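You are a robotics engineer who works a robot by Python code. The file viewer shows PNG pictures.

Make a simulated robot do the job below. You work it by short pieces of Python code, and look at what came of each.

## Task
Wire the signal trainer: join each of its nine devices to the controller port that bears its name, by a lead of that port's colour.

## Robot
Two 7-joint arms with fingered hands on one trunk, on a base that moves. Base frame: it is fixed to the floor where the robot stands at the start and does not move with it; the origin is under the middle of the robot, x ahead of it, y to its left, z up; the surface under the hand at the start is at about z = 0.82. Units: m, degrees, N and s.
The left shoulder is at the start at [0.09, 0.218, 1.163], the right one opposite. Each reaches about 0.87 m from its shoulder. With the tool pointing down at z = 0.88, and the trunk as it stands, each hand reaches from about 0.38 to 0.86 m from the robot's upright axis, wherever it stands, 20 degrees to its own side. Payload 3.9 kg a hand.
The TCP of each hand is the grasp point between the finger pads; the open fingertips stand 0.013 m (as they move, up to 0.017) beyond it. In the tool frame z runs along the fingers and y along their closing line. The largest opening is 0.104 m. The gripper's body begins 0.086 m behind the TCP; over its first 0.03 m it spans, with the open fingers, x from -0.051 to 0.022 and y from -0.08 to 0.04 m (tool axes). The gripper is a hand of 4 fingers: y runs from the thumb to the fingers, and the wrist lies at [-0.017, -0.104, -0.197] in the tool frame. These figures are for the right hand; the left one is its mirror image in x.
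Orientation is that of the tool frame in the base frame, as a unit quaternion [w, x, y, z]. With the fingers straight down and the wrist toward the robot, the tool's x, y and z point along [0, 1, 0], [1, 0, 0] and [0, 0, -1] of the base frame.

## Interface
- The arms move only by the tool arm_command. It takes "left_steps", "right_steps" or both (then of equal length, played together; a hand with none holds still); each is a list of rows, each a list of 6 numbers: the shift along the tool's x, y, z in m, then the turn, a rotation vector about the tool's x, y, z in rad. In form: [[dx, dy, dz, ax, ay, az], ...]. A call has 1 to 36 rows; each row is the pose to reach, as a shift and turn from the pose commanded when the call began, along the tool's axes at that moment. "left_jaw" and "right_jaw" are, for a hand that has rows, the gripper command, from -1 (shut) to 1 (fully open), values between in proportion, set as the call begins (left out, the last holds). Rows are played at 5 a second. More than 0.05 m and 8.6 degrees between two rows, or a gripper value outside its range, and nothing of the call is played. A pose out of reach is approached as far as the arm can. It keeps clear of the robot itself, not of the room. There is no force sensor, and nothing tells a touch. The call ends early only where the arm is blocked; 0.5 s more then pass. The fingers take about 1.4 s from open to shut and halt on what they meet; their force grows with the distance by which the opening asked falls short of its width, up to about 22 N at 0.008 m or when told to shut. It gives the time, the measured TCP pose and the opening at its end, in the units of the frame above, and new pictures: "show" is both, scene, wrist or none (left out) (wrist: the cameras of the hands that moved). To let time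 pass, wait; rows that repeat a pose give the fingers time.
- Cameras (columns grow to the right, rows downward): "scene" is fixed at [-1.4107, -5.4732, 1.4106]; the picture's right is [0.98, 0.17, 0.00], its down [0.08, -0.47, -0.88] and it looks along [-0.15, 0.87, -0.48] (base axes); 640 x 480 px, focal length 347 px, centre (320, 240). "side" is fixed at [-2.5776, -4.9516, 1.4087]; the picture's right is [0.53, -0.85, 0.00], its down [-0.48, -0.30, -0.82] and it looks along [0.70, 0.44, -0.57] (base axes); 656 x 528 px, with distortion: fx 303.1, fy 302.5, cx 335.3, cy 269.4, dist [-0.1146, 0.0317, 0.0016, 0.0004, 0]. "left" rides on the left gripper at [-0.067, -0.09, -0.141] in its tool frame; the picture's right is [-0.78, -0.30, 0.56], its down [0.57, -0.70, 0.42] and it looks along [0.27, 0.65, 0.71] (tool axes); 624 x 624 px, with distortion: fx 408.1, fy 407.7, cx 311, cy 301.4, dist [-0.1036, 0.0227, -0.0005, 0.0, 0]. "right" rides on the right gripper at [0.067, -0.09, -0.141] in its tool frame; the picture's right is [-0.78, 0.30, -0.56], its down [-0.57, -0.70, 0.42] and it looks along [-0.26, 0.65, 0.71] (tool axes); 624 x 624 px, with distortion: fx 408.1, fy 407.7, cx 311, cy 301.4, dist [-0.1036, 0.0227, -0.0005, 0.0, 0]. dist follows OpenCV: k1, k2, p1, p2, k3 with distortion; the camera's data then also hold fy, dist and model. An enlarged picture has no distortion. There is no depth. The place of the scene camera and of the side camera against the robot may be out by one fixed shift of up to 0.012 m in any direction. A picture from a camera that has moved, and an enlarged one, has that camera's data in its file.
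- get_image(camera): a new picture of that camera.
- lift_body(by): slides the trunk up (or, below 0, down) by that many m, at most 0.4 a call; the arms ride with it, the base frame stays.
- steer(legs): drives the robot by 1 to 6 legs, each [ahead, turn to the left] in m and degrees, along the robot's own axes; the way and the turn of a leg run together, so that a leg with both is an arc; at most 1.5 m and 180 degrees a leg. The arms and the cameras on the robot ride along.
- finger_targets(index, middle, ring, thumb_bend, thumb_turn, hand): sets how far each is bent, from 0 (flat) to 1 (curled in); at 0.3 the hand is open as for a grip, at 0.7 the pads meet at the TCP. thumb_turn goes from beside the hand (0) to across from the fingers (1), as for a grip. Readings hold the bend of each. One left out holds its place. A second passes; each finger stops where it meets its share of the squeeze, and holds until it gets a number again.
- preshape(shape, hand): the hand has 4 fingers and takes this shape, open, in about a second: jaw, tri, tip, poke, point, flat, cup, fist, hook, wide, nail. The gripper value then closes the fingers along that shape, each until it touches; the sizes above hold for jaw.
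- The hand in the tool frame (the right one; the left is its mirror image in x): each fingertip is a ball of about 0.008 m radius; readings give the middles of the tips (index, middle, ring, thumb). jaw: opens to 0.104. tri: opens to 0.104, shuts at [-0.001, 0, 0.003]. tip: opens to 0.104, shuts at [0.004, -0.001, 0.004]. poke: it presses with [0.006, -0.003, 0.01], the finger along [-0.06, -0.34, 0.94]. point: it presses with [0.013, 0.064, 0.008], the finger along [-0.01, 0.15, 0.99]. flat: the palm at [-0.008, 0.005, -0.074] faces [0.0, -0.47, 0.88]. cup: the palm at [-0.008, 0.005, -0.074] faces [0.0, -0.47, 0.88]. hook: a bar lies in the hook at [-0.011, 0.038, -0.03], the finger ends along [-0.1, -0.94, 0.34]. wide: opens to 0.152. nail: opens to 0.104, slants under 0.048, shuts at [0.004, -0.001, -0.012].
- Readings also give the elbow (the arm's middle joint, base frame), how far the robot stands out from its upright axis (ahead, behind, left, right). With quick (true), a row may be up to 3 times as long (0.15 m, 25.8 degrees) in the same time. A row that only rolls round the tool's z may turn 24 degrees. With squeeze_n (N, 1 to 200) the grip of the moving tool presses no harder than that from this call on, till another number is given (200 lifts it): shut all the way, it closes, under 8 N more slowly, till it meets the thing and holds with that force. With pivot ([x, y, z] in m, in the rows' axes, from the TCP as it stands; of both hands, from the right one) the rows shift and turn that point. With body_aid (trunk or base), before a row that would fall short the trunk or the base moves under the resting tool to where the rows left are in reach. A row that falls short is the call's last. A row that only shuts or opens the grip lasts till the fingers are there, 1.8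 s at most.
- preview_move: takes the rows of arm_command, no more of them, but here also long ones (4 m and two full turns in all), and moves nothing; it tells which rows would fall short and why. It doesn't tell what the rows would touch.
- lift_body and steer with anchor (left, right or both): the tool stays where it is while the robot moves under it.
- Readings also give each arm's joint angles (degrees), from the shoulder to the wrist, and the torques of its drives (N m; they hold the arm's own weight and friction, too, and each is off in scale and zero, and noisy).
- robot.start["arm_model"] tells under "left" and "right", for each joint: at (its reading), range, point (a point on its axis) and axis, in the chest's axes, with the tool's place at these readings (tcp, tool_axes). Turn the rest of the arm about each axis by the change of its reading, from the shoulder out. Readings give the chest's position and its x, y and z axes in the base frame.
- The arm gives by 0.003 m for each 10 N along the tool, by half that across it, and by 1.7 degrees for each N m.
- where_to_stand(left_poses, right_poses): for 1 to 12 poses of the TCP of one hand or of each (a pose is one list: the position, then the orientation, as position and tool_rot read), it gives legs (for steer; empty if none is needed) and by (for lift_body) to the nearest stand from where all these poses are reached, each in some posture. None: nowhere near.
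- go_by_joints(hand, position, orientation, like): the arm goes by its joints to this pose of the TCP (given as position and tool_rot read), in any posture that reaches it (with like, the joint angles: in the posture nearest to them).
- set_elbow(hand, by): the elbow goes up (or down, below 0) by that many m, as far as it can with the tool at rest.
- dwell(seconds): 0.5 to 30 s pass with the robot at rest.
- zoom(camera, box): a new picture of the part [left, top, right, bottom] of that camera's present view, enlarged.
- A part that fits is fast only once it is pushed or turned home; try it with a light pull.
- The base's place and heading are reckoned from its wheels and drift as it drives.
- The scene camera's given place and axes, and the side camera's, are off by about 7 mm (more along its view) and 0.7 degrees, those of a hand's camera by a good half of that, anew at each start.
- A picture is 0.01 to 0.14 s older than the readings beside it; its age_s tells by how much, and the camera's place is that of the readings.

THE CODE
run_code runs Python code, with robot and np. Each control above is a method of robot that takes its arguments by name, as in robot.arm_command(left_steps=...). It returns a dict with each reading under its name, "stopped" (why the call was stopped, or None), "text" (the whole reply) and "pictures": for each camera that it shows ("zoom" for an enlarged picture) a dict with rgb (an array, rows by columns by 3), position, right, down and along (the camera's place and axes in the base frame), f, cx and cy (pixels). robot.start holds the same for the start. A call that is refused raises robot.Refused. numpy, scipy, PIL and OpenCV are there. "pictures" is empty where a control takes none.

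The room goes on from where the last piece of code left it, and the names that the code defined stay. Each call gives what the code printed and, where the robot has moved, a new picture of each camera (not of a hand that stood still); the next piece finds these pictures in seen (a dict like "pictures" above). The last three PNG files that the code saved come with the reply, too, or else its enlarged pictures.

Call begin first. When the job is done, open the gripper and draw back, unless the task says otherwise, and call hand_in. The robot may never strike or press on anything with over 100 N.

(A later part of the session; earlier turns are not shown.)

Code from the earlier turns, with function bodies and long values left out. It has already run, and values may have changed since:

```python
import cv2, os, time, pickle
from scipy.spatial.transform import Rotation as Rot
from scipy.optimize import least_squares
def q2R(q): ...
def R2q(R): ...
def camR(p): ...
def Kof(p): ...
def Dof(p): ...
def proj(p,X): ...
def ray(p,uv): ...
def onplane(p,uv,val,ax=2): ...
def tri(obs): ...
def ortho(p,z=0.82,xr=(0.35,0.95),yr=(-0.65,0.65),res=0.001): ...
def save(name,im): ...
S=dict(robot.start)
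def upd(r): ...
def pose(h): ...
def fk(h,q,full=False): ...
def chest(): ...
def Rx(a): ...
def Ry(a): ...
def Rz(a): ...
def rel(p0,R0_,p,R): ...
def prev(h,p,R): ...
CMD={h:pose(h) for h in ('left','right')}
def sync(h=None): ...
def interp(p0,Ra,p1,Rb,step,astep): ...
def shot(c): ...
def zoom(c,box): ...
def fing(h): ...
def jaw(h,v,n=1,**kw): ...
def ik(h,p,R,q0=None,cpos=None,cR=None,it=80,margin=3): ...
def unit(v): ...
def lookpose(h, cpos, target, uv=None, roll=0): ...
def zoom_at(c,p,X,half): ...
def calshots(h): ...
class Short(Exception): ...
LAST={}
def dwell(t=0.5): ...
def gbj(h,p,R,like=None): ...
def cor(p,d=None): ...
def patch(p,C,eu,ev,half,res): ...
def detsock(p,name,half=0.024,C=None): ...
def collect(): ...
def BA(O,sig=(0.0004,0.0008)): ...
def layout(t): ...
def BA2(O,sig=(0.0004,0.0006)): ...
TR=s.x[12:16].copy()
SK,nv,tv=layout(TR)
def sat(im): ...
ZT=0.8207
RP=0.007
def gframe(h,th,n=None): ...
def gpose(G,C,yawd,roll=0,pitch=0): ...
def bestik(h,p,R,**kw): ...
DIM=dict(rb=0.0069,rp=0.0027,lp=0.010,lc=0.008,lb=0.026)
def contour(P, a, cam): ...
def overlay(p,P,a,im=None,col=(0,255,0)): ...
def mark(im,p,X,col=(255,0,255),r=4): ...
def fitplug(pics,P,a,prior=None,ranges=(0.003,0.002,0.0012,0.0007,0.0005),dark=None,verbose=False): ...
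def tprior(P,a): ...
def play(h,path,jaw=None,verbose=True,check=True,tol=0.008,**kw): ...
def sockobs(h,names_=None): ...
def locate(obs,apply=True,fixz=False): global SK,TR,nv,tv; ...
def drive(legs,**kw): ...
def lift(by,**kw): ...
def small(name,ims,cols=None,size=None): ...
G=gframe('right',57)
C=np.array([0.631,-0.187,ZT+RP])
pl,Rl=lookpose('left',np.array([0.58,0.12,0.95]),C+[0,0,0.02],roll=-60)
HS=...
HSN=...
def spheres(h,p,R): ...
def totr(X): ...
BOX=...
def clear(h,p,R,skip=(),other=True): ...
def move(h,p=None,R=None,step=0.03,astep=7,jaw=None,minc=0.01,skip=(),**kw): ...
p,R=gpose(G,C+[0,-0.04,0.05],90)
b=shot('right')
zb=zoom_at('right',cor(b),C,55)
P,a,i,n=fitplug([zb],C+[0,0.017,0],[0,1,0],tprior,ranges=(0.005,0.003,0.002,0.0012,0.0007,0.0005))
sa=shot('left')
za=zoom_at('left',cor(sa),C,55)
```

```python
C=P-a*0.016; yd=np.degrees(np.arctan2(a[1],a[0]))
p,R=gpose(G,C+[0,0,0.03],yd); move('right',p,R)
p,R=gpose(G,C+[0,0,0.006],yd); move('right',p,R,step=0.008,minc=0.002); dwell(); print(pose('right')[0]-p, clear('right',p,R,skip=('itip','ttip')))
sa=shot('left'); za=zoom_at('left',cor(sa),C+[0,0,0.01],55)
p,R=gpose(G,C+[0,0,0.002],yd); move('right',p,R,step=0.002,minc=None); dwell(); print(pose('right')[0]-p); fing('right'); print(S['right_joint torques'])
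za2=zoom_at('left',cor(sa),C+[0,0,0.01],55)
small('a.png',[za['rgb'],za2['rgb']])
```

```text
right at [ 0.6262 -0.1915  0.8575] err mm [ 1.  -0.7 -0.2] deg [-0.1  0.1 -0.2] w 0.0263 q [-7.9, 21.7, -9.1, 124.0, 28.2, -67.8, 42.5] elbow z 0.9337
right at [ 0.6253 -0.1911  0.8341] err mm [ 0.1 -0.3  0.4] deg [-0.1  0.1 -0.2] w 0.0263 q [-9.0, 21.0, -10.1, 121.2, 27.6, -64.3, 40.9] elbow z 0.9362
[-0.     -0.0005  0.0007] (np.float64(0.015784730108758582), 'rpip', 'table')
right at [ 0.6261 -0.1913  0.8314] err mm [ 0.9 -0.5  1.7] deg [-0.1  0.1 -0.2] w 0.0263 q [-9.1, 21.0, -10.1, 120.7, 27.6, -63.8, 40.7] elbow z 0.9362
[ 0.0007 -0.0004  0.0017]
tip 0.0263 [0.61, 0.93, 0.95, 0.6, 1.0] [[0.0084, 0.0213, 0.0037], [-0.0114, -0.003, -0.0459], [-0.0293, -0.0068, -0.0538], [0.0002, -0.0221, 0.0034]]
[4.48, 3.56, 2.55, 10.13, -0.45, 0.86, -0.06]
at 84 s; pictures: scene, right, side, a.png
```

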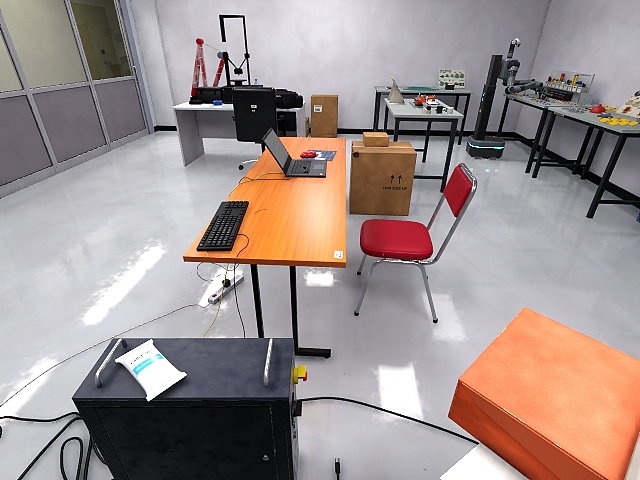

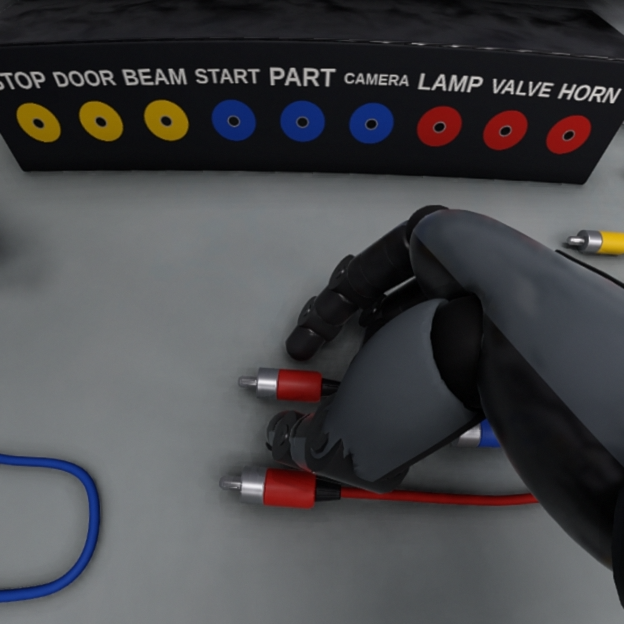

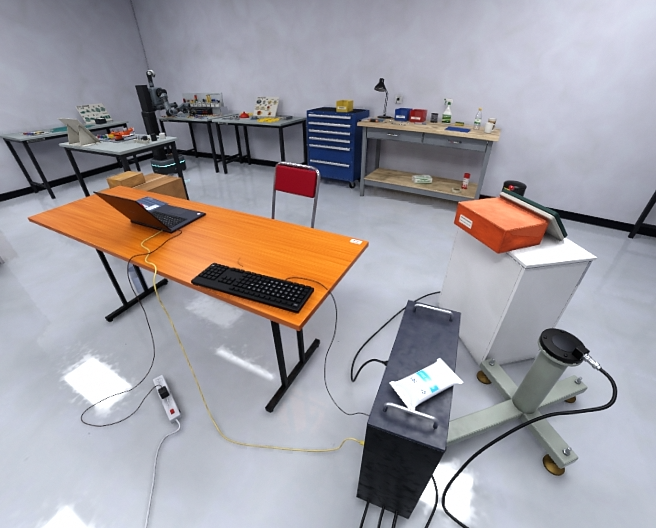

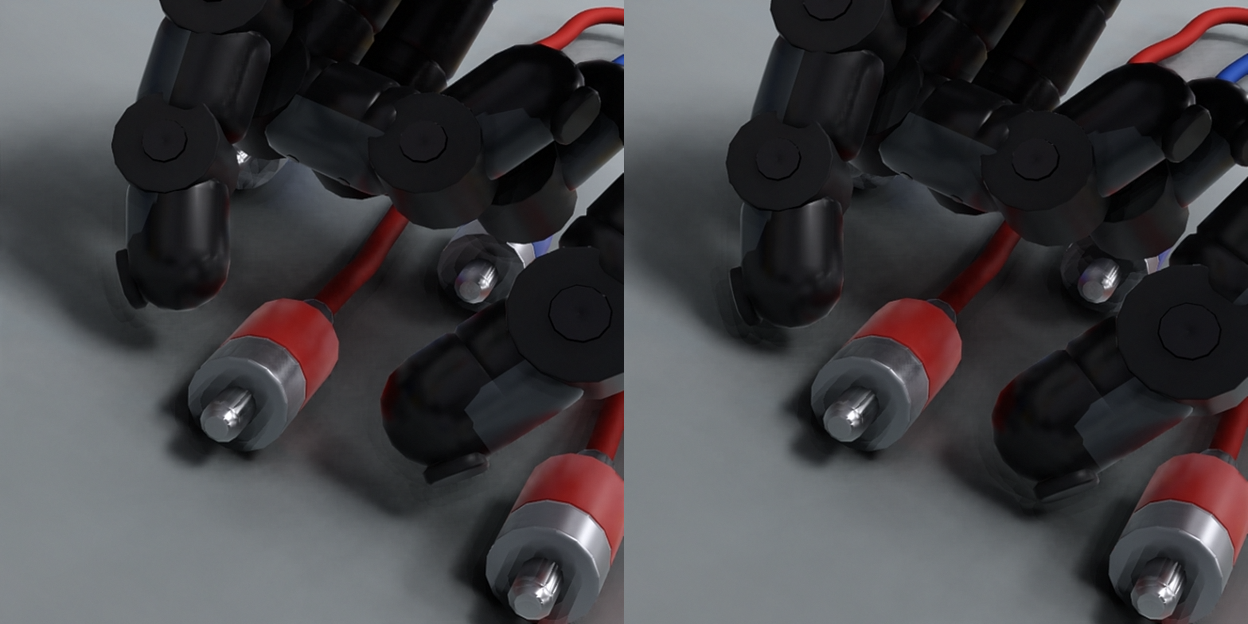

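```python
p,R=gpose(G,C+[0,0,0.0005],yd); move('right',p,R,step=0.002,minc=None); dwell(); print(pose('right')[0]-p); fing('right'); print(S['right_joint torques'])
z1=zoom_at('left',cor(sa),C+[0,0,0.01],55)
jaw('right',-1,squeeze_n=6); dwell(); fing('right'); print(pose('right')[0]-p)
z2=zoom_at('left',cor(sa),C+[0,0,0.01],55)
move('right',p+[0,0,0.02],R,step=0.005,minc=None); dwell(); fing('right')
z3=zoom_at('left',cor(sa),C+[0,0,0.02],55)
b=shot('right'); zb=zoom_at('right',cor(b),C+[0,0.008,0.02],60)
small('a.png',[z1['rgb'],z2['rgb'],z3['rgb'],zb['rgb']],2)
```

```text
right at [ 0.626  -0.1914  0.8316] err mm [ 0.8 -0.6  3.4] deg [-0.1  0.1 -0.2] w 0.0253 q [-9.0, 21.0, -10.1, 120.6, 27.8, -63.8, 40.7] elbow z 0.9362
[-0.0003 -0.0007  0.0029]
tip 0.0239 [0.61, 0.93, 0.95, 0.62, 1.0] [[0.0084, 0.0213, 0.0037], [-0.0114, -0.003, -0.0459], [-0.0293, -0.0068, -0.0538], [0.0013, -0.0219, 0.0044]]
[3.61, 3.59, 1.96, 7.17, -0.49, 0.18, -0.16]
tip 0.0072 [0.7, 1.0, 1.0, 0.65, 1.0] [[0.0065, 0.0075, 0.0039], [-0.0107, -0.0037, -0.0562], [-0.03, -0.0058, -0.063], [0.0013, -0.0161, 0.0027]]
[0.0007 0.0009 0.0038]
right at [ 0.6266 -0.1908  0.8492] err mm [1.4 0.  1. ] deg [ 0.   0.1 -0.2] w 0.0053 q [-8.3, 21.5, -9.5, 122.9, 28.0, -66.6, 42.0] elbow z 0.9328
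tip 0.0053 [0.68, 0.98, 1.0, 0.66, 1.0] [[0.0068, 0.0095, 0.0047], [-0.0108, -0.0031, -0.0533], [-0.0301, -0.0058, -0.0617], [0.0, -0.015, 0.0031]]
at 89 s; pictures: scene, right, side, a.png
```

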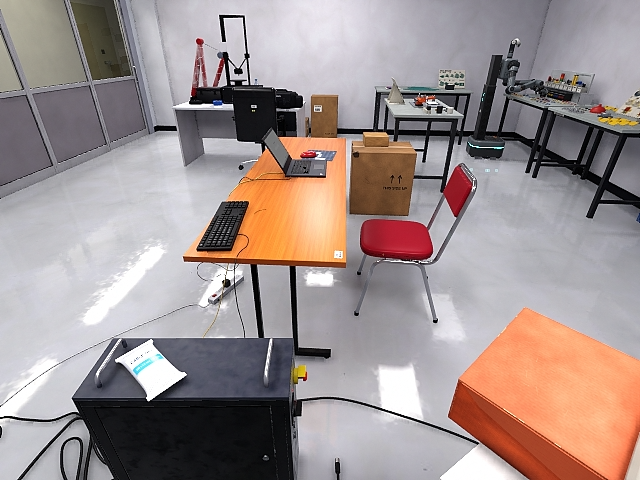

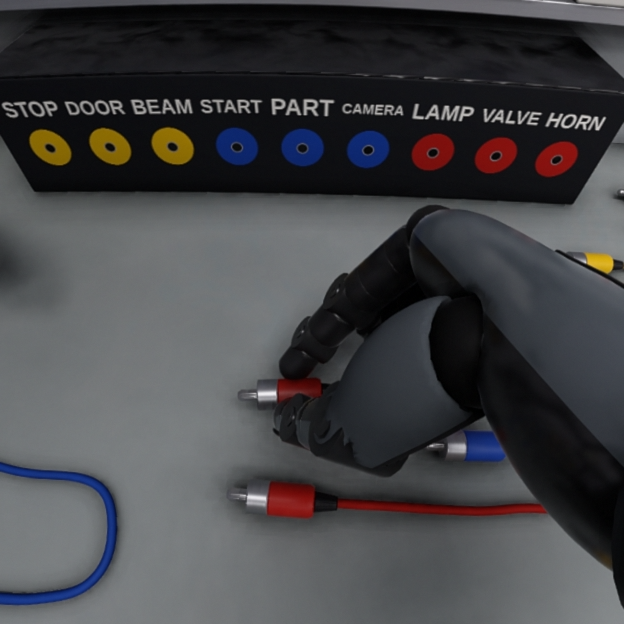

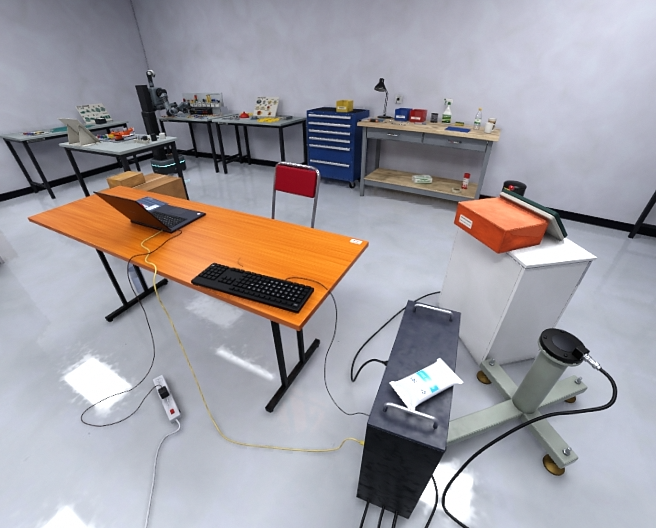

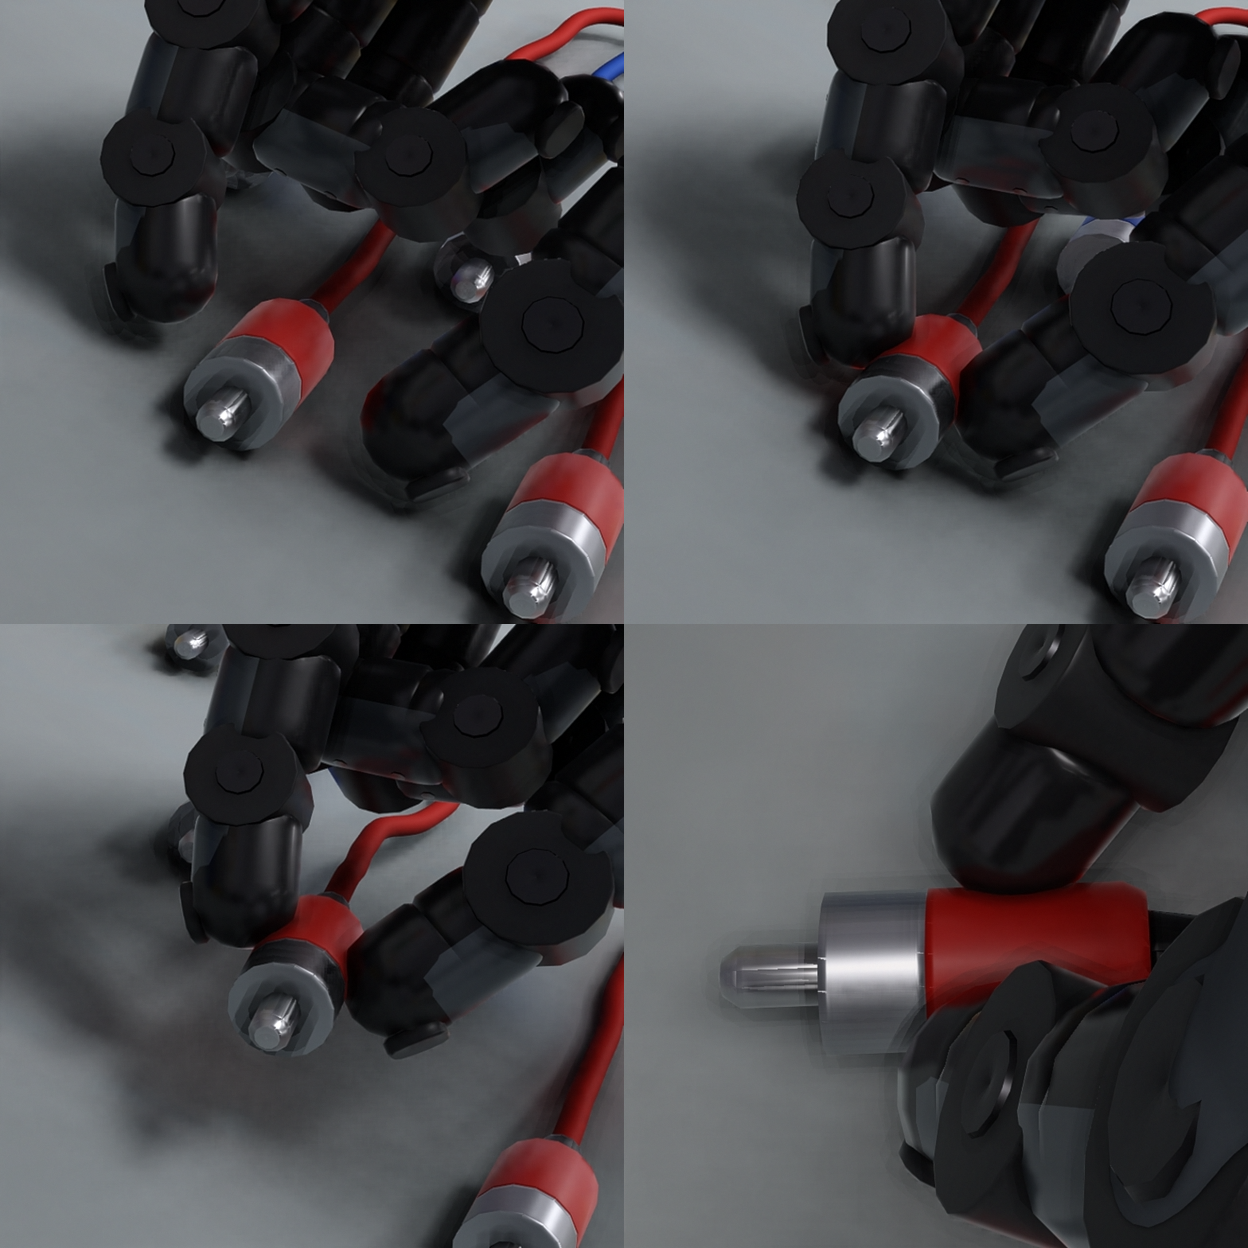

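```python
def tips(h):
    p,R=pose(h); return np.array(S[h+'_fingertips'])@R.T+p
def inhand(h,P0,a0,cams=('right','left'),half=55,ranges=(0.004,0.003,0.002,0.0012,0.0007,0.0005),prior=None):
    zs=[]
    for c in cams:
        s_=cor(shot(c)); d=np.linalg.norm(P0-s_['position']); zs.append(zoom_at(c,s_,P0-a0*0.008,max(52,0.026/d*408)))
    t=tips(h); dark=[(t[0],0.0088),(t[3],0.0095)]
    P,a,i,n=fitplug(zs,P0,a0,prior,ranges=ranges,dark=dark)
    p,R=pose(h); g,F=G; W=R@F
    mid=(t[0]+t[3])/2; d=mid-P; off=d-a*(d@a)
    print('plug',P,a,'inl',i,n,'| in grip: pitch up %.1f yaw left %.1f'%(np.degrees(np.arcsin(a@W[:,2])),np.degrees(np.arcsin(a@W[:,1]))),'pinch at s=%.1f'%(d@a*1000),'pinch off axis (left,up)',(off@W[:,1:]*1000).round(1),'tipdist %.1f'%(np.linalg.norm(t[0]-t[3])*1000))
    return P,a,zs
P1,a1,zs=inhand('right',P+[-0.004,0,0.017],a)
ims=[overlay(z,P1,a1) for z in zs]
for sq in (10,16,22):
    jaw('right',-1,n=2,squeeze_n=sq); dwell(1); fing('right')
    P1,a1,zs=inhand('right',P1,a1)
ims+=[overlay(z,P1,a1) for z in zs]
small('a.png',ims,2)
```

```text
plug [ 0.6227 -0.1692  0.8437] [-0.1409  0.9896 -0.0291] inl 75 150 | in grip: pitch up -1.7 yaw left 6.0 pinch at s=-16.3 pinch off axis (left,up) [0.1 3.8] tipdist 25.5
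tip 0.0077 [0.7, 0.99, 1.0, 0.65, 1.0] [[0.0069, 0.0082, 0.0039], [-0.0109, -0.0025, -0.0548], [-0.0301, -0.0058, -0.0617], [0.0005, -0.0152, 0.0028]]
plug [ 0.6232 -0.1689  0.8444] [-0.0814  0.9966 -0.0124] inl 71 150 | in grip: pitch up -0.8 yaw left 2.6 pinch at s=-16.3 pinch off axis (left,up) [0.3 3.9] tipdist 24.3
tip 0.0064 [0.7, 1.0, 1.0, 0.66, 1.0] [[0.0069, 0.0082, 0.0039], [-0.0119, -0.0029, -0.0571], [-0.0302, -0.0047, -0.0638], [0.0012, -0.0143, 0.0017]]
plug [ 0.6233 -0.1689  0.8441] [-0.0803  0.9967 -0.0113] inl 74 150 | in grip: pitch up -0.7 yaw left 2.5 pinch at s=-16.5 pinch off axis (left,up) [-0.1  4.9] tipdist 23.3
tip 0.005 [0.7, 1.0, 1.0, 0.66, 1.0] [[0.0071, 0.0066, 0.0049], [-0.0119, -0.0029, -0.0571], [-0.0302, -0.0047, -0.0638], [0.0012, -0.0143, 0.0017]]
plug [ 0.6232 -0.1689  0.8436] [-0.0898  0.9959 -0.0102] inl 68 150 | in grip: pitch up -0.6 yaw left 3.1 pinch at s=-15.9 pinch off axis (left,up) [0.7 5.1] tipdist 22.0
at 94 s; pictures: scene, side, a.png
```

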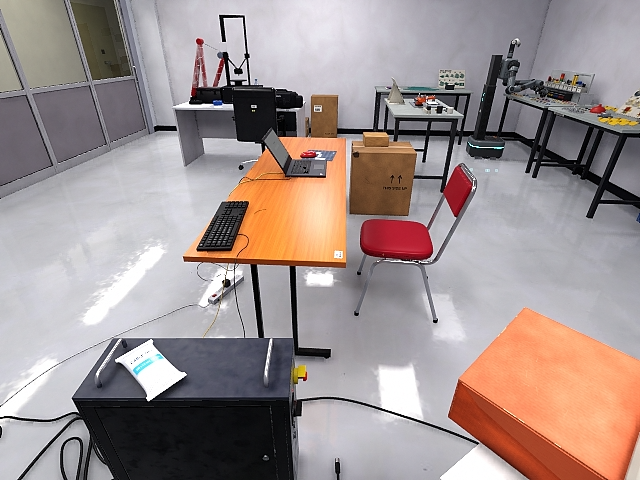

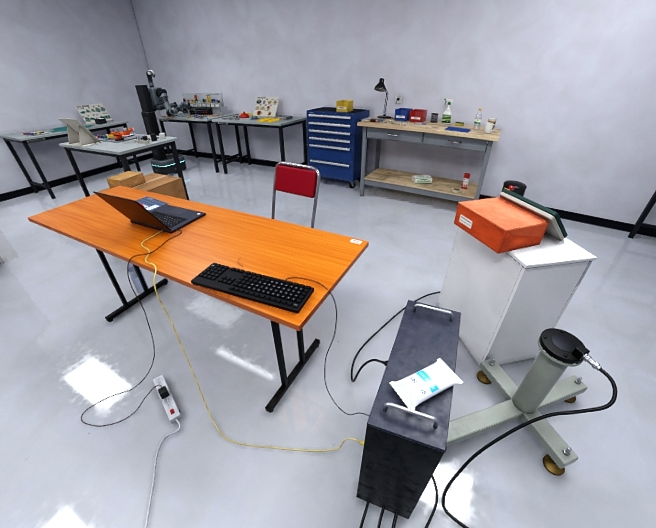

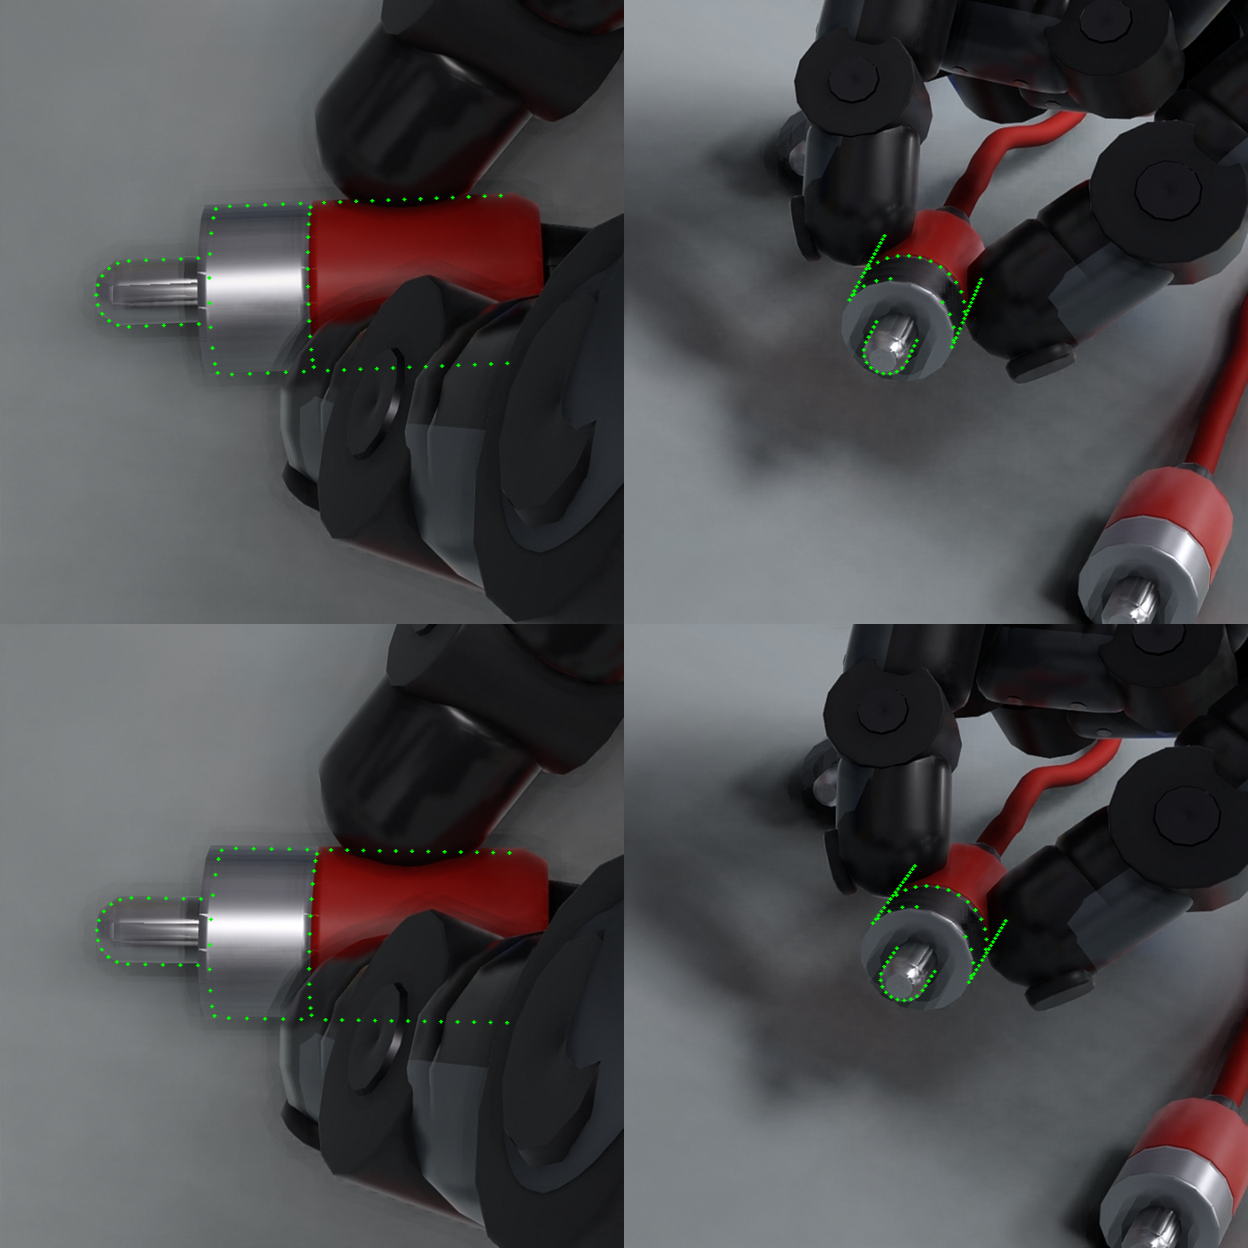

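```python
IH={}
def setih(h,P,a):
    p,R=pose(h); IH[h]=(R.T@(P-p),R.T@a); print('in tool',(IH[h][0]*1000).round(1),IH[h][1])
def plugnow(h):
    p,R=pose(h); return p+R@IH[h][0],R@IH[h][1]
def plugpose(h,P,yawd,roll=0,pitch=0):
    Pt,at=IH[h]; up=unit(G[1][:,2]-at*(at@G[1][:,2])); F=np.array([at,np.cross(up,at),up]).T
    return gpose((Pt,F),P,yawd,roll,pitch)
setih('right',P1,a1)
YT=np.degrees(TR[3])
p,R=plugpose('right',P1+[0,0,0.035],92); move('right',p,R,step=0.015)
p,R=plugpose('right',SK['pVALVE']-nv*0.07+[0,0,0.02],YT); move('right',p,R,step=0.015,astep=6)
p,R=plugpose('right',SK['pVALVE']-nv*0.03,YT); move('right',p,R,step=0.015); dwell(); fing('right'); print(clear('right',p,R))
P2,a2,zs=inhand('right',*plugnow('right'))
print('pred',plugnow('right'),'tip rel',totr(P2+a2*0.0103)-totr(SK['pVALVE']))
small('a.png',[overlay(z,P2,a2) for z in zs])
```

```text
in tool [14.  -7.3 16.4] [ 0.7824 -0.2867  0.5528]
right at [ 0.6264 -0.19    0.8868] err mm [0.9 0.9 3. ] deg [0.2 0.  0.1] w 0.005 q [-7.1, 20.9, -8.3, 127.4, 26.3, -71.6, 46.9] elbow z 0.9307
right at [ 0.7121 -0.3095  0.8833] err mm [ 1.1  0.4 -1.1] deg [-0.  -0.1 -0. ] w 0.005 q [13.7, 11.1, -15.6, 97.7, -29.3, -98.0, 126.3] elbow z 0.9346
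right at [ 0.7525 -0.3059  0.8647] err mm [1.6 0.6 0.3] deg [-0.1  0.  -0. ] w 0.0054 q [20.1, 12.3, -17.1, 86.4, -26.0, -94.1, 130.7] elbow z 0.9495
tip 0.0 [0.7, 0.93, 0.95, 0.7, 1.0] [[0.0065, 0.0044, 0.004], [-0.0111, -0.0036, -0.0467], [-0.0297, -0.0072, -0.054], [-0.0005, -0.0094, 0.0033]]
(np.float64(0.03389049506024666), 'itip', 'table')
plug [ 0.7738 -0.3012  0.8617] [0.9873 0.094  0.1283] inl 23 152 | in grip: pitch up 6.7 yaw left 3.6 pinch at s=-16.5 pinch off axis (left,up) [-1.4  4.2] tipdist 15.5
pred (array([ 0.7741, -0.3024,  0.8597]), array([0.9964, 0.0851, 0.0013])) tip rel [-0.0186 -0.0019  0.0038]
at 100 s; pictures: scene, right, side, a.png
```

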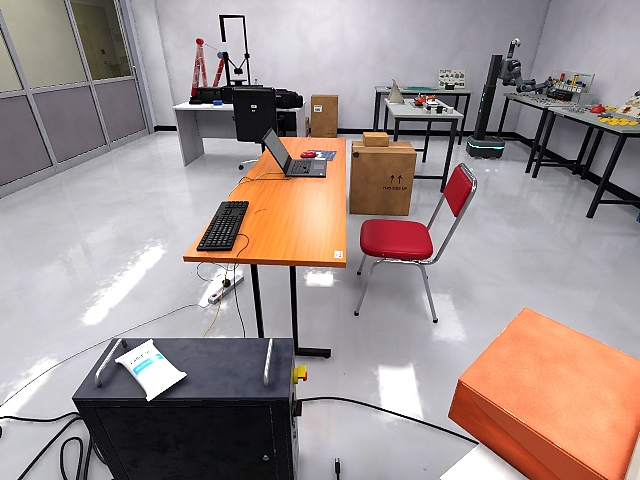

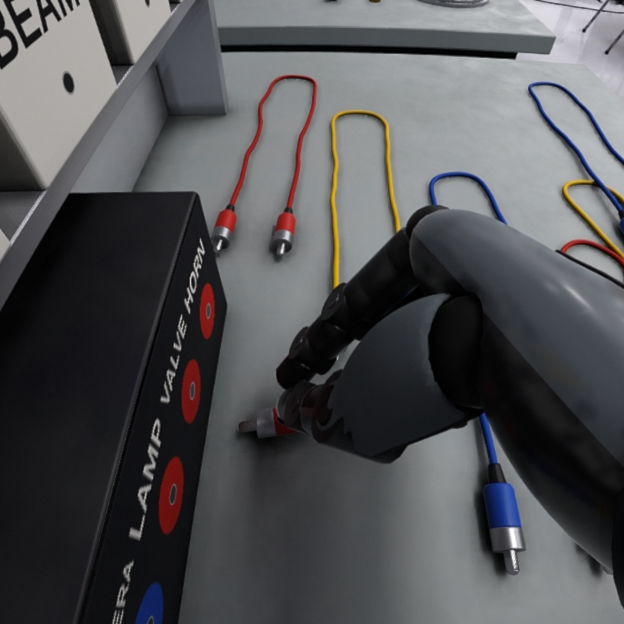

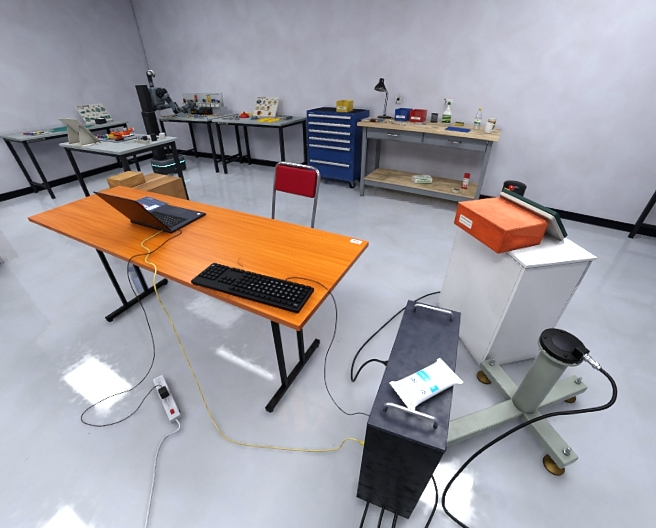

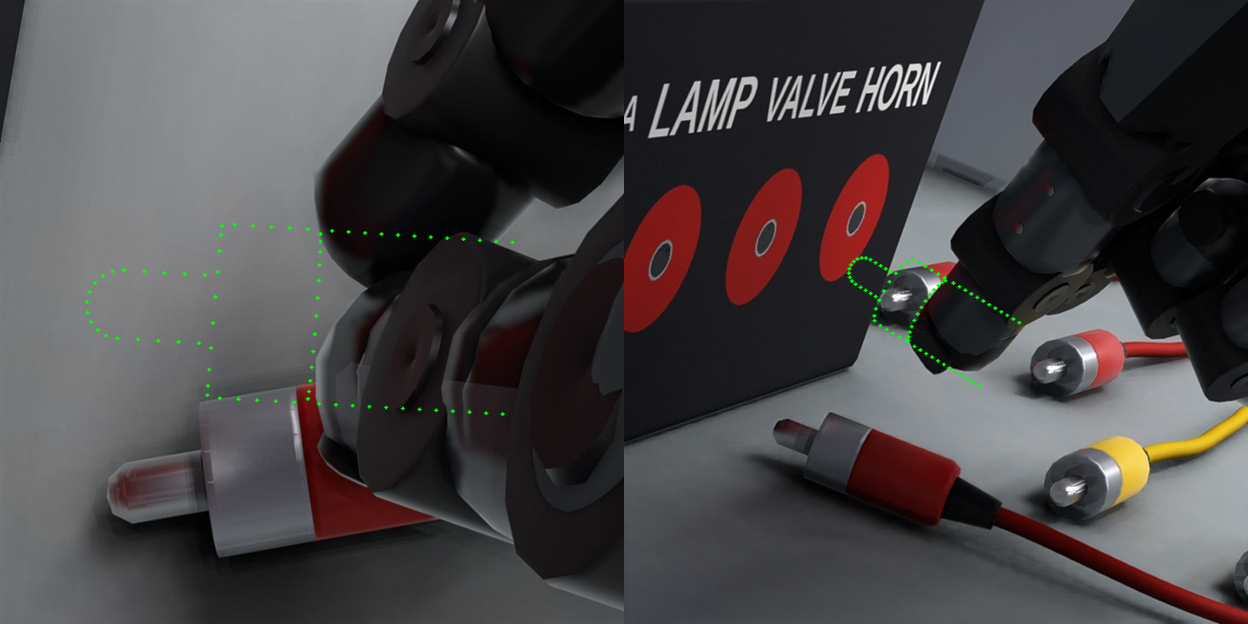

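```python
jaw('right',-0.5,squeeze_n=6)
move('right',CMD['right'][0]-nv*0.06+[0,0,0.03])
p,R=gpose(G,[0.63,-0.13,0.90],90); move('right',p,R)
upd(robot.preshape(shape='nail',hand='right'))
ims=[]; sa=cor(shot('left'))
for v in (-0.5,-0.72,-0.85):
    jaw('right',v); dwell(); fing('right'); t=tips('right'); print(t[[0,3]])
    ims.append(zoom_at('left',sa,(t[0]+t[3])/2+[0,0,0.012],65)['rgb'])
sb=cor(shot('right')); ims.append(zoom_at('right',sb,(t[0]+t[3])/2,80)['rgb'])
small('a.png',ims,2)
```

```text
right at [ 0.692  -0.3135  0.8945] err mm [ 0.9 -1.9  0.1] deg [ 0.1 -0.1  0. ] w 0.026 q [11.1, 13.6, -17.0, 103.3, -27.8, -100.7, 126.4] elbow z 0.9331
right at [ 0.6304 -0.1371  0.9011] err mm [ 1.3 -1.9  1. ] deg [-0.2 -0.1 -0.1] w 0.026 q [-0.2, 37.3, -23.2, 129.5, 23.7, -66.4, 68.3] elbow z 0.9674
nail 0.0251 [0.71, 0.93, 0.95, 0.5, 1.0] [[0.0095, 0.019, -0.012], [-0.0112, -0.0033, -0.0457], [-0.0297, -0.0072, -0.054], [0.0018, -0.0211, -0.0132]]
[[ 0.6507 -0.1408  0.9151]
 [ 0.61   -0.138   0.9155]]
nail 0.0154 [0.73, 0.93, 0.95, 0.5, 1.0] [[0.0083, 0.0134, -0.0123], [-0.0108, -0.003, -0.0457], [-0.0297, -0.0072, -0.054], [0.001, -0.0158, -0.0126]]
[[ 0.645  -0.1406  0.9152]
 [ 0.6149 -0.1396  0.9141]]
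nail 0.0084 [0.74, 0.93, 0.95, 0.5, 1.0] [[0.0077, 0.0112, -0.0113], [-0.0109, -0.0029, -0.0453], [-0.0296, -0.0069, -0.0536], [0.0011, -0.0134, -0.014]]
[[ 0.6428 -0.14    0.9142]
 [ 0.6172 -0.1409  0.9151]]
at 112 s; pictures: scene, right, side, a.png
```

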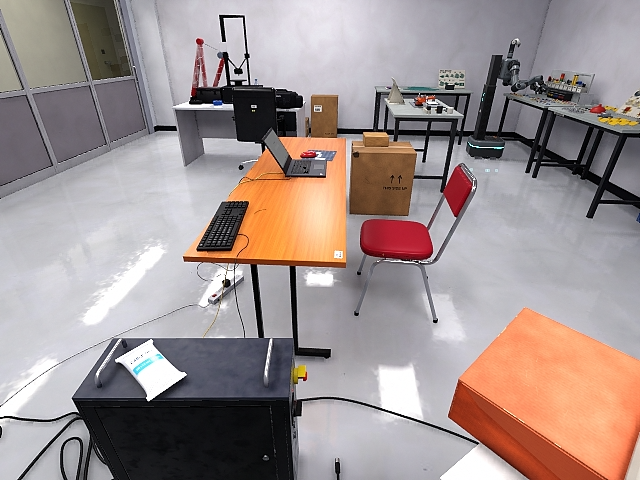

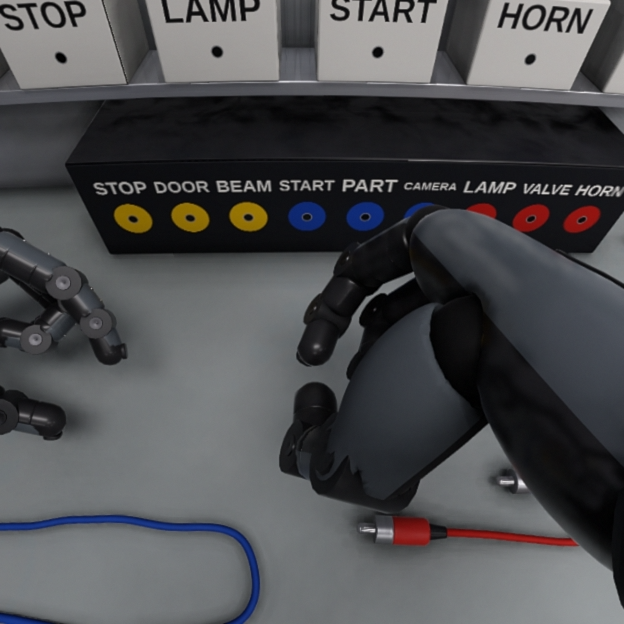

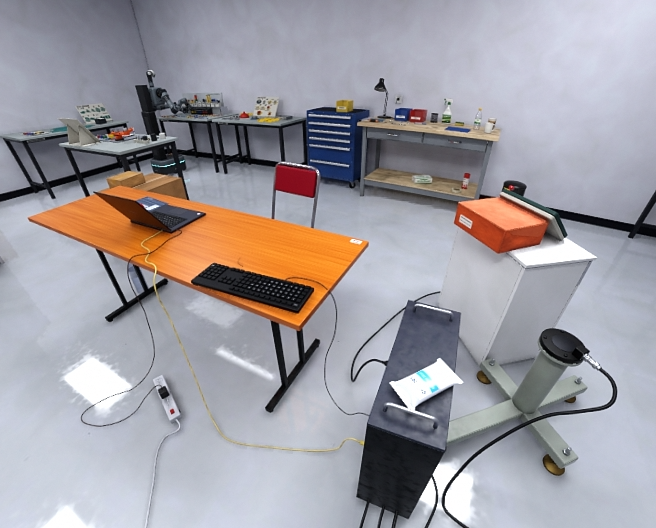

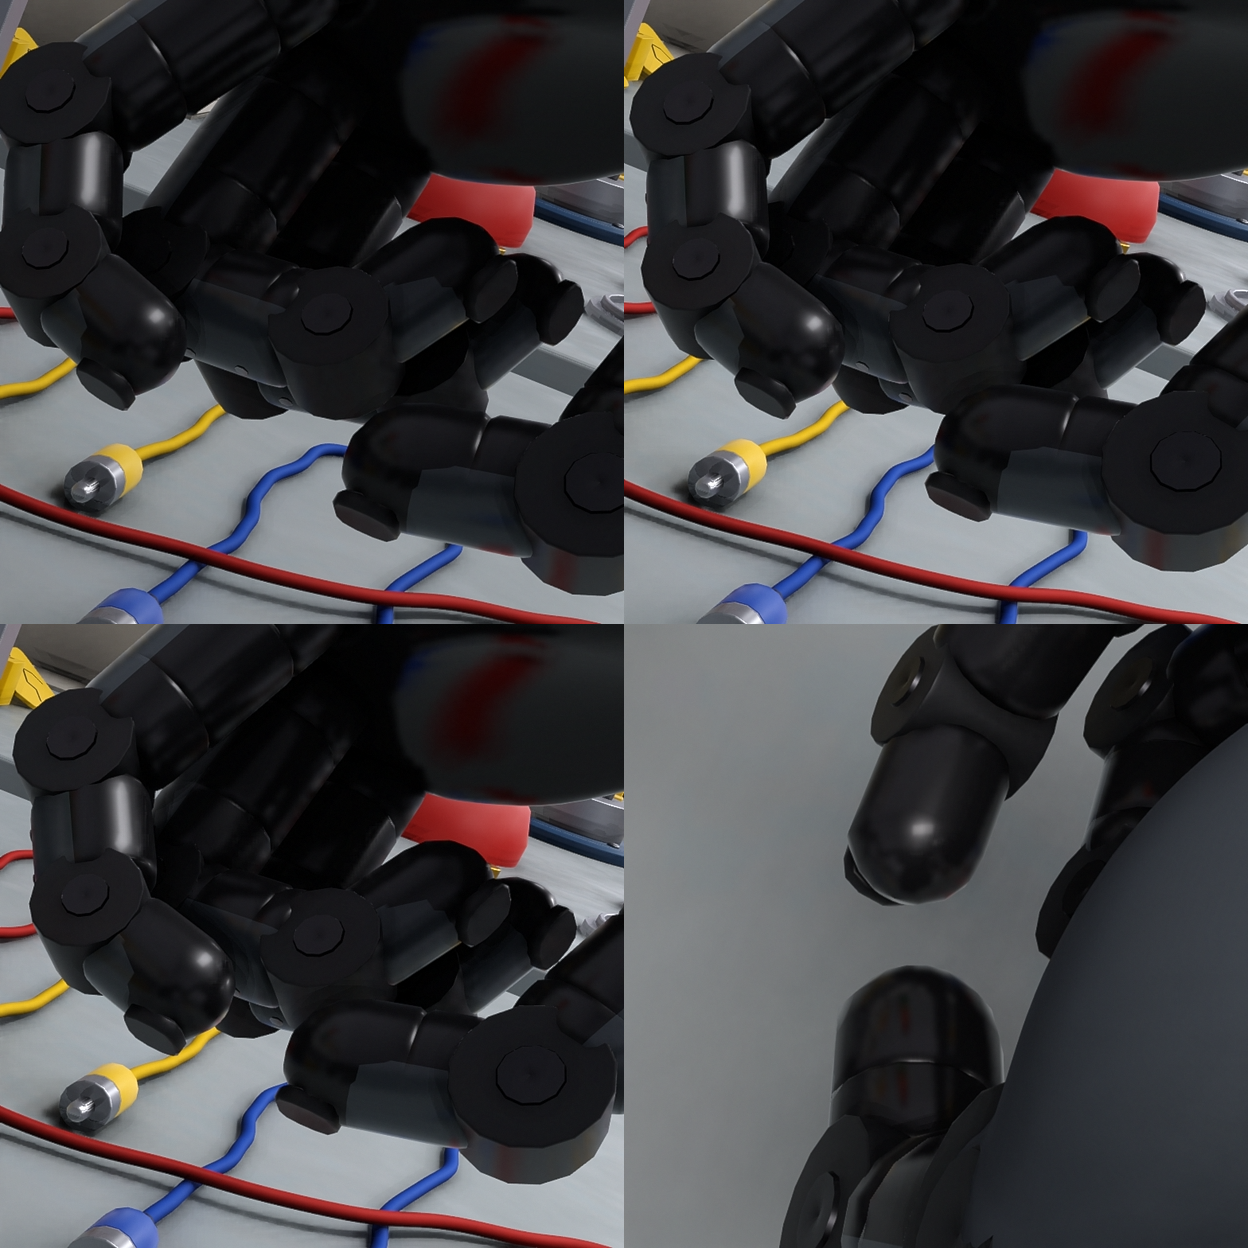

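```python
def gframeN(h,th):
    g,F=gframe(h,th); sx=1 if h=='right' else -1
    return np.array([0.0045*sx,-0.001,-0.0127]),F
HS[0,:3]=[0.009,0.016,-0.012]; HS[1,:3]=[0.011,0.036,-0.024]; HS[2,:3]=[0.013,0.045,-0.048]
HS[4,:3]=[0.001,-0.018,-0.013]; HS[5,:3]=[0,-0.05,-0.024]; HS[6,:3]=[0,-0.062,-0.058]
G=gframeN('right',70)
jaw('right',-0.5)
C=np.array([0.581,-0.187,ZT+RP])
p,R=gpose(G,C+[0,-0.045,0.05],92); move('right',p,R); dwell()
b=shot('right'); zb=zoom_at('right',cor(b),C,55)
P,a,i,n=fitplug([zb],C+[0,0.017,0],[0,1,0],tprior,ranges=(0.005,0.003,0.002,0.0012,0.0007,0.0005)); print(P,a,i,n)
C=P-a*0.016; yd=np.degrees(np.arctan2(a[1],a[0]))
p,R=gpose(G,C+[0,0,0.03],yd); move('right',p,R)
p,R=gpose(G,C+[0,0,0.008],yd); move('right',p,R,step=0.008,minc=0.002); dwell(); print(pose('right')[0]-p, clear('right',p,R,skip=('itip','ttip')))
sa=cor(shot('left')); za=zoom_at('left',sa,C+[0,0,0.01],65)
small('a.png',[overlay(zb,P,a),za['rgb']])
```

```text
right at [ 0.5812 -0.232   0.8666] err mm [-0.4  0.   2.4] deg [ 0.3 -0.1 -0.1] w 0.0252 q [-14.4, 48.3, -16.1, 133.9, 22.8, -61.4, 59.8] elbow z 1.0063
[ 0.5858 -0.1675  0.8276] [-0.0059  1.     -0.0044] 24 76
right at [ 0.5858 -0.1823  0.8437] err mm [-0.6  1.2 -0.5] deg [0.1 0.  0.1] w 0.0252 q [-9.8, 41.1, -26.3, 130.7, 11.0, -64.4, 65.1] elbow z 0.9791
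right at [ 0.587  -0.1828  0.8224] err mm [0.6 0.7 0.2] deg [0.1 0.  0.1] w 0.0252 q [-10.7, 40.2, -27.4, 127.8, 9.3, -61.2, 64.8] elbow z 0.9756
[0.0007 0.0007 0.    ] (np.float64(0.012704651075798656), 'tip_', 'table')
at 117 s; pictures: scene, right, side, a.png
```

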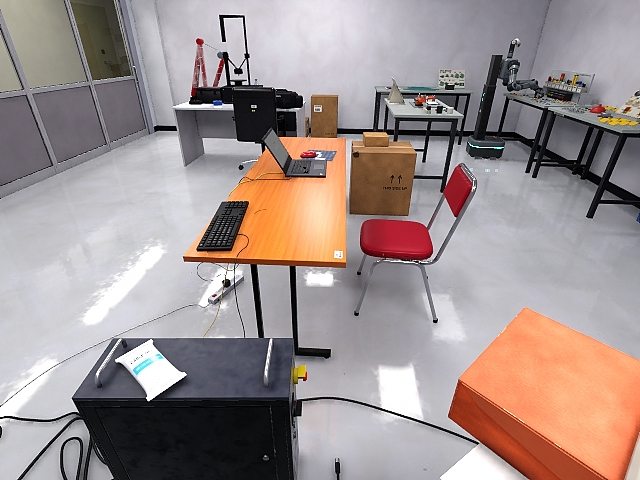

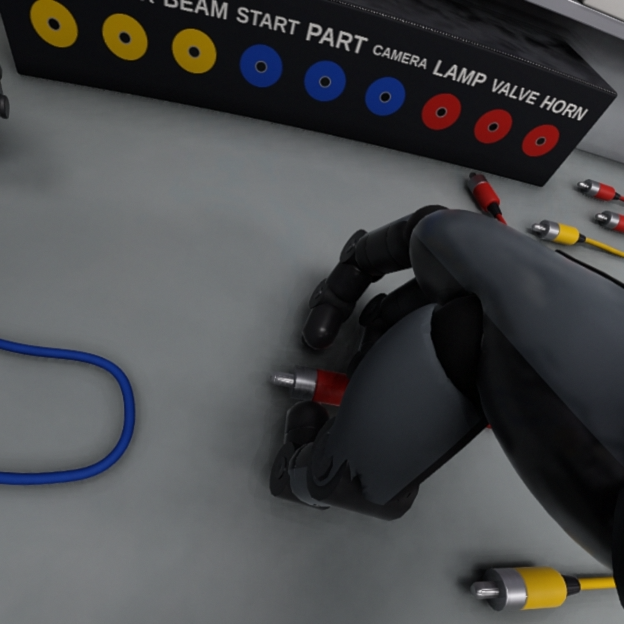

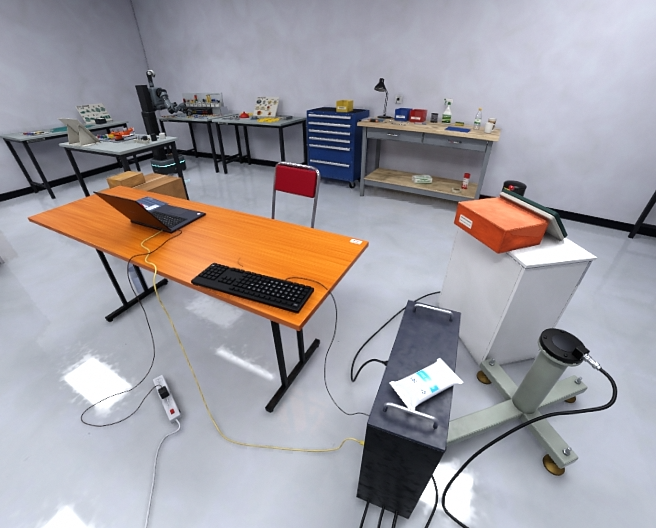

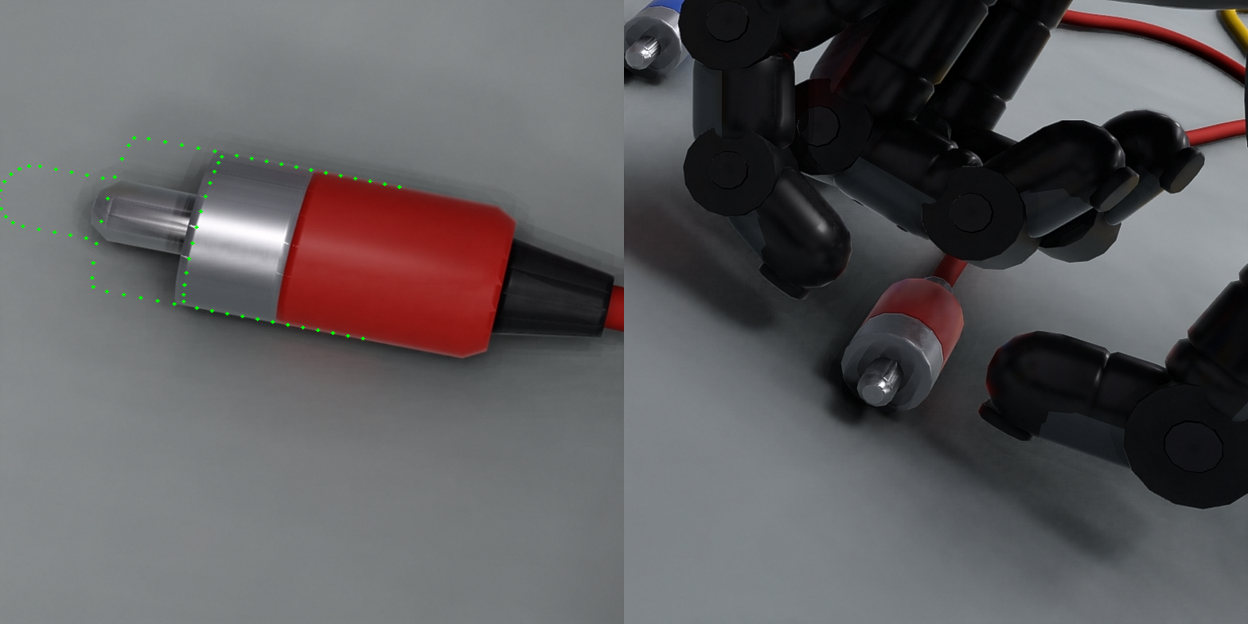

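```python
def cmask(im,col):
    f=im.astype(np.float32); r,g,b=f[...,0],f[...,1],f[...,2]; m=f.max(2)+10
    if col=='r': return ((r-np.maximum(g,b))/m>0.38)
    if col=='y': return ((np.minimum(r,g)-b)/m>0.3)&(g>0.6*r)
    if col=='b': return ((b-np.maximum(r,g))/m>0.25)
def barrels(p,col,xr,yr,res=0.0004,z=None):
    p=cor(p); z=ZT+RP if z is None else z; o=ortho(p,z,xr,yr,res); m=cmask(o,col).astype(np.uint8); k=int(0.0095/res)|1
    m=cv2.morphologyEx(m,cv2.MORPH_CLOSE,np.ones((3,3),np.uint8))
    m=cv2.morphologyEx(m,cv2.MORPH_OPEN,cv2.getStructuringElement(cv2.MORPH_ELLIPSE,(k,k)))
    n,l,st,c=cv2.connectedComponentsWithStats(m)
    return [np.array([xr[1]-c[i,1]*res,yr[1]-c[i,0]*res,z]) for i in range(1,n) if 120<st[i,4]*(res*1000)**2<800]
def escore(p,L,P,a,col):
    pts,tan,nm=contour(P,a,p['position']); uv=proj(p,pts); t=proj(p,pts+tan*1e-4)-uv
    t/=np.linalg.norm(t,axis=1,keepdims=True); n=np.c_[-t[:,1],t[:,0]]; sc=p['f']/((P-p['position'])@p['along'])
    XY=(uv[:,None]+n[:,None]*np.array([-1,1])[None,:,None]*0.0012*sc).astype(np.float32)
    g=cv2.remap(L,XY[...,0],XY[...,1],cv2.INTER_LINEAR,borderMode=cv2.BORDER_REPLICATE); d=g[:,1]-g[:,0]
    c=np.isin(nm,['barrel','seam']); e=np.where(c,np.minimum(np.hypot(d[:,1],d[:,2]),30),np.minimum(np.abs(d[:,0]),15)).sum()
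    q=proj(p,np.array([P-a*0.031,P-a*0.004])).astype(np.float32); l=cv2.remap(L,q[None,:,0],q[None,:,1],cv2.INTER_LINEAR,borderMode=cv2.BORDER_REPLICATE)[0,:,0]
    return e+3*np.clip(l[1]-l[0],-60,60)
def findplug(z,col,near,yaw0=None,yr=180):
    z=cor(z); B=barrels(z,col,(near[0]-0.035,near[0]+0.035),(near[1]-0.035,near[1]+0.035))
    if not B: raise Short('no barrel')
    B=min(B,key=lambda b:np.linalg.norm(b[:2]-near[:2])); L=cv2.GaussianBlur(cv2.cvtColor(z['rgb'],cv2.COLOR_RGB2LAB).astype(np.float32),(0,0),2)
    ys=np.arange(-yr,yr,6)+(yaw0 or 0); A=[np.array([np.cos(t),np.sin(t),0]) for t in np.radians(ys)]
    sc=[escore(z,L,B+a*0.017,a,col) for a in A]; res=[]
    for j in np.argsort(sc)[::-1][:3]: res.append(fitplug([z],B+A[j]*0.017,A[j],tprior))
    return max(res,key=lambda r:r[2])
P,a,i,n=findplug(zb,'r',C); print(P,a,i,n); ims=[overlay(zb,P,a)]
C=P-a*0.016; yd=np.degrees(np.arctan2(a[1],a[0]))
p,R=gpose(G,C+[0,0,0.008],yd); move('right',p,R,step=0.008,minc=0.002)
for hgt in (0.006,0.0045,0.003):
    p,R=gpose(G,C+[0,0,hgt],yd); move('right',p,R,step=0.002,minc=None,verbose=False); dwell(); print(hgt,pose('right')[0]-p,S['right_joint torques'])
ims.append(zoom_at('left',sa,C+[0,0,0.01],65)['rgb'])
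jaw('right',-1,squeeze_n=5); fing('right'); print(pose('right')[0]-p)
ims.append(zoom_at('left',sa,C+[0,0,0.01],65)['rgb'])
move('right',p+[0,0,0.016],R,step=0.008,minc=None); dwell(); fing('right')
P1,a1,zs=inhand('right',P+[0,0,0.014],a)
ims.append(zs[1]['rgb'])
small('a.png',ims,2)
```

```text
[ 0.5858 -0.1757  0.8277] [-0.0044  1.      0.0023] 66 76
right at [ 0.5869 -0.1931  0.822 ] err mm [ 0.4 -1.4 -0.2] deg [0.1 0.  0.2] w 0.0252 q [-11.3, 41.1, -26.1, 127.7, 10.8, -60.2, 64.0] elbow z 0.9806
0.006 [-0.0004 -0.0001  0.0001] [3.99, 4.09, 3.91, 10.05, -0.87, 0.85, 0.01]
0.0045 [ 0.0004 -0.0005  0.0009] [3.67, 4.51, 4.04, 9.83, -0.86, 0.83, 0.0]
0.003 [ 0.0002 -0.0009  0.0007] [4.06, 4.52, 3.74, 10.06, -0.83, 0.83, 0.04]
nail 0.0083 [0.75, 0.94, 0.96, 0.5, 1.0] [[0.0084, 0.0089, -0.0116], [-0.0106, -0.0025, -0.0482], [-0.0299, -0.0072, -0.0561], [0.0007, -0.0149, -0.014]]
[ 0.0003 -0.001   0.0007]
right at [ 0.5877 -0.1932  0.8338] err mm [ 1.2 -1.5  0.6] deg [0.1 0.  0.2] w 0.006 q [-10.9, 41.5, -25.2, 129.3, 11.8, -62.0, 64.0] elbow z 0.9785
nail 0.006 [0.75, 1.0, 1.0, 0.5, 1.0] [[0.0082, 0.0076, -0.0107], [-0.0111, -0.003, -0.0558], [-0.0308, -0.0051, -0.0632], [0.0005, -0.0155, -0.0131]]
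plug [ 0.5834 -0.1758  0.8434] [-0.0568  0.9984 -0.0034] inl 77 148 | in grip: pitch up -0.3 yaw left 2.8 pinch at s=-16.6 pinch off axis (left,up) [0.  2.9] tipdist 24.5
at 124 s; pictures: scene, right, side, a.png
```

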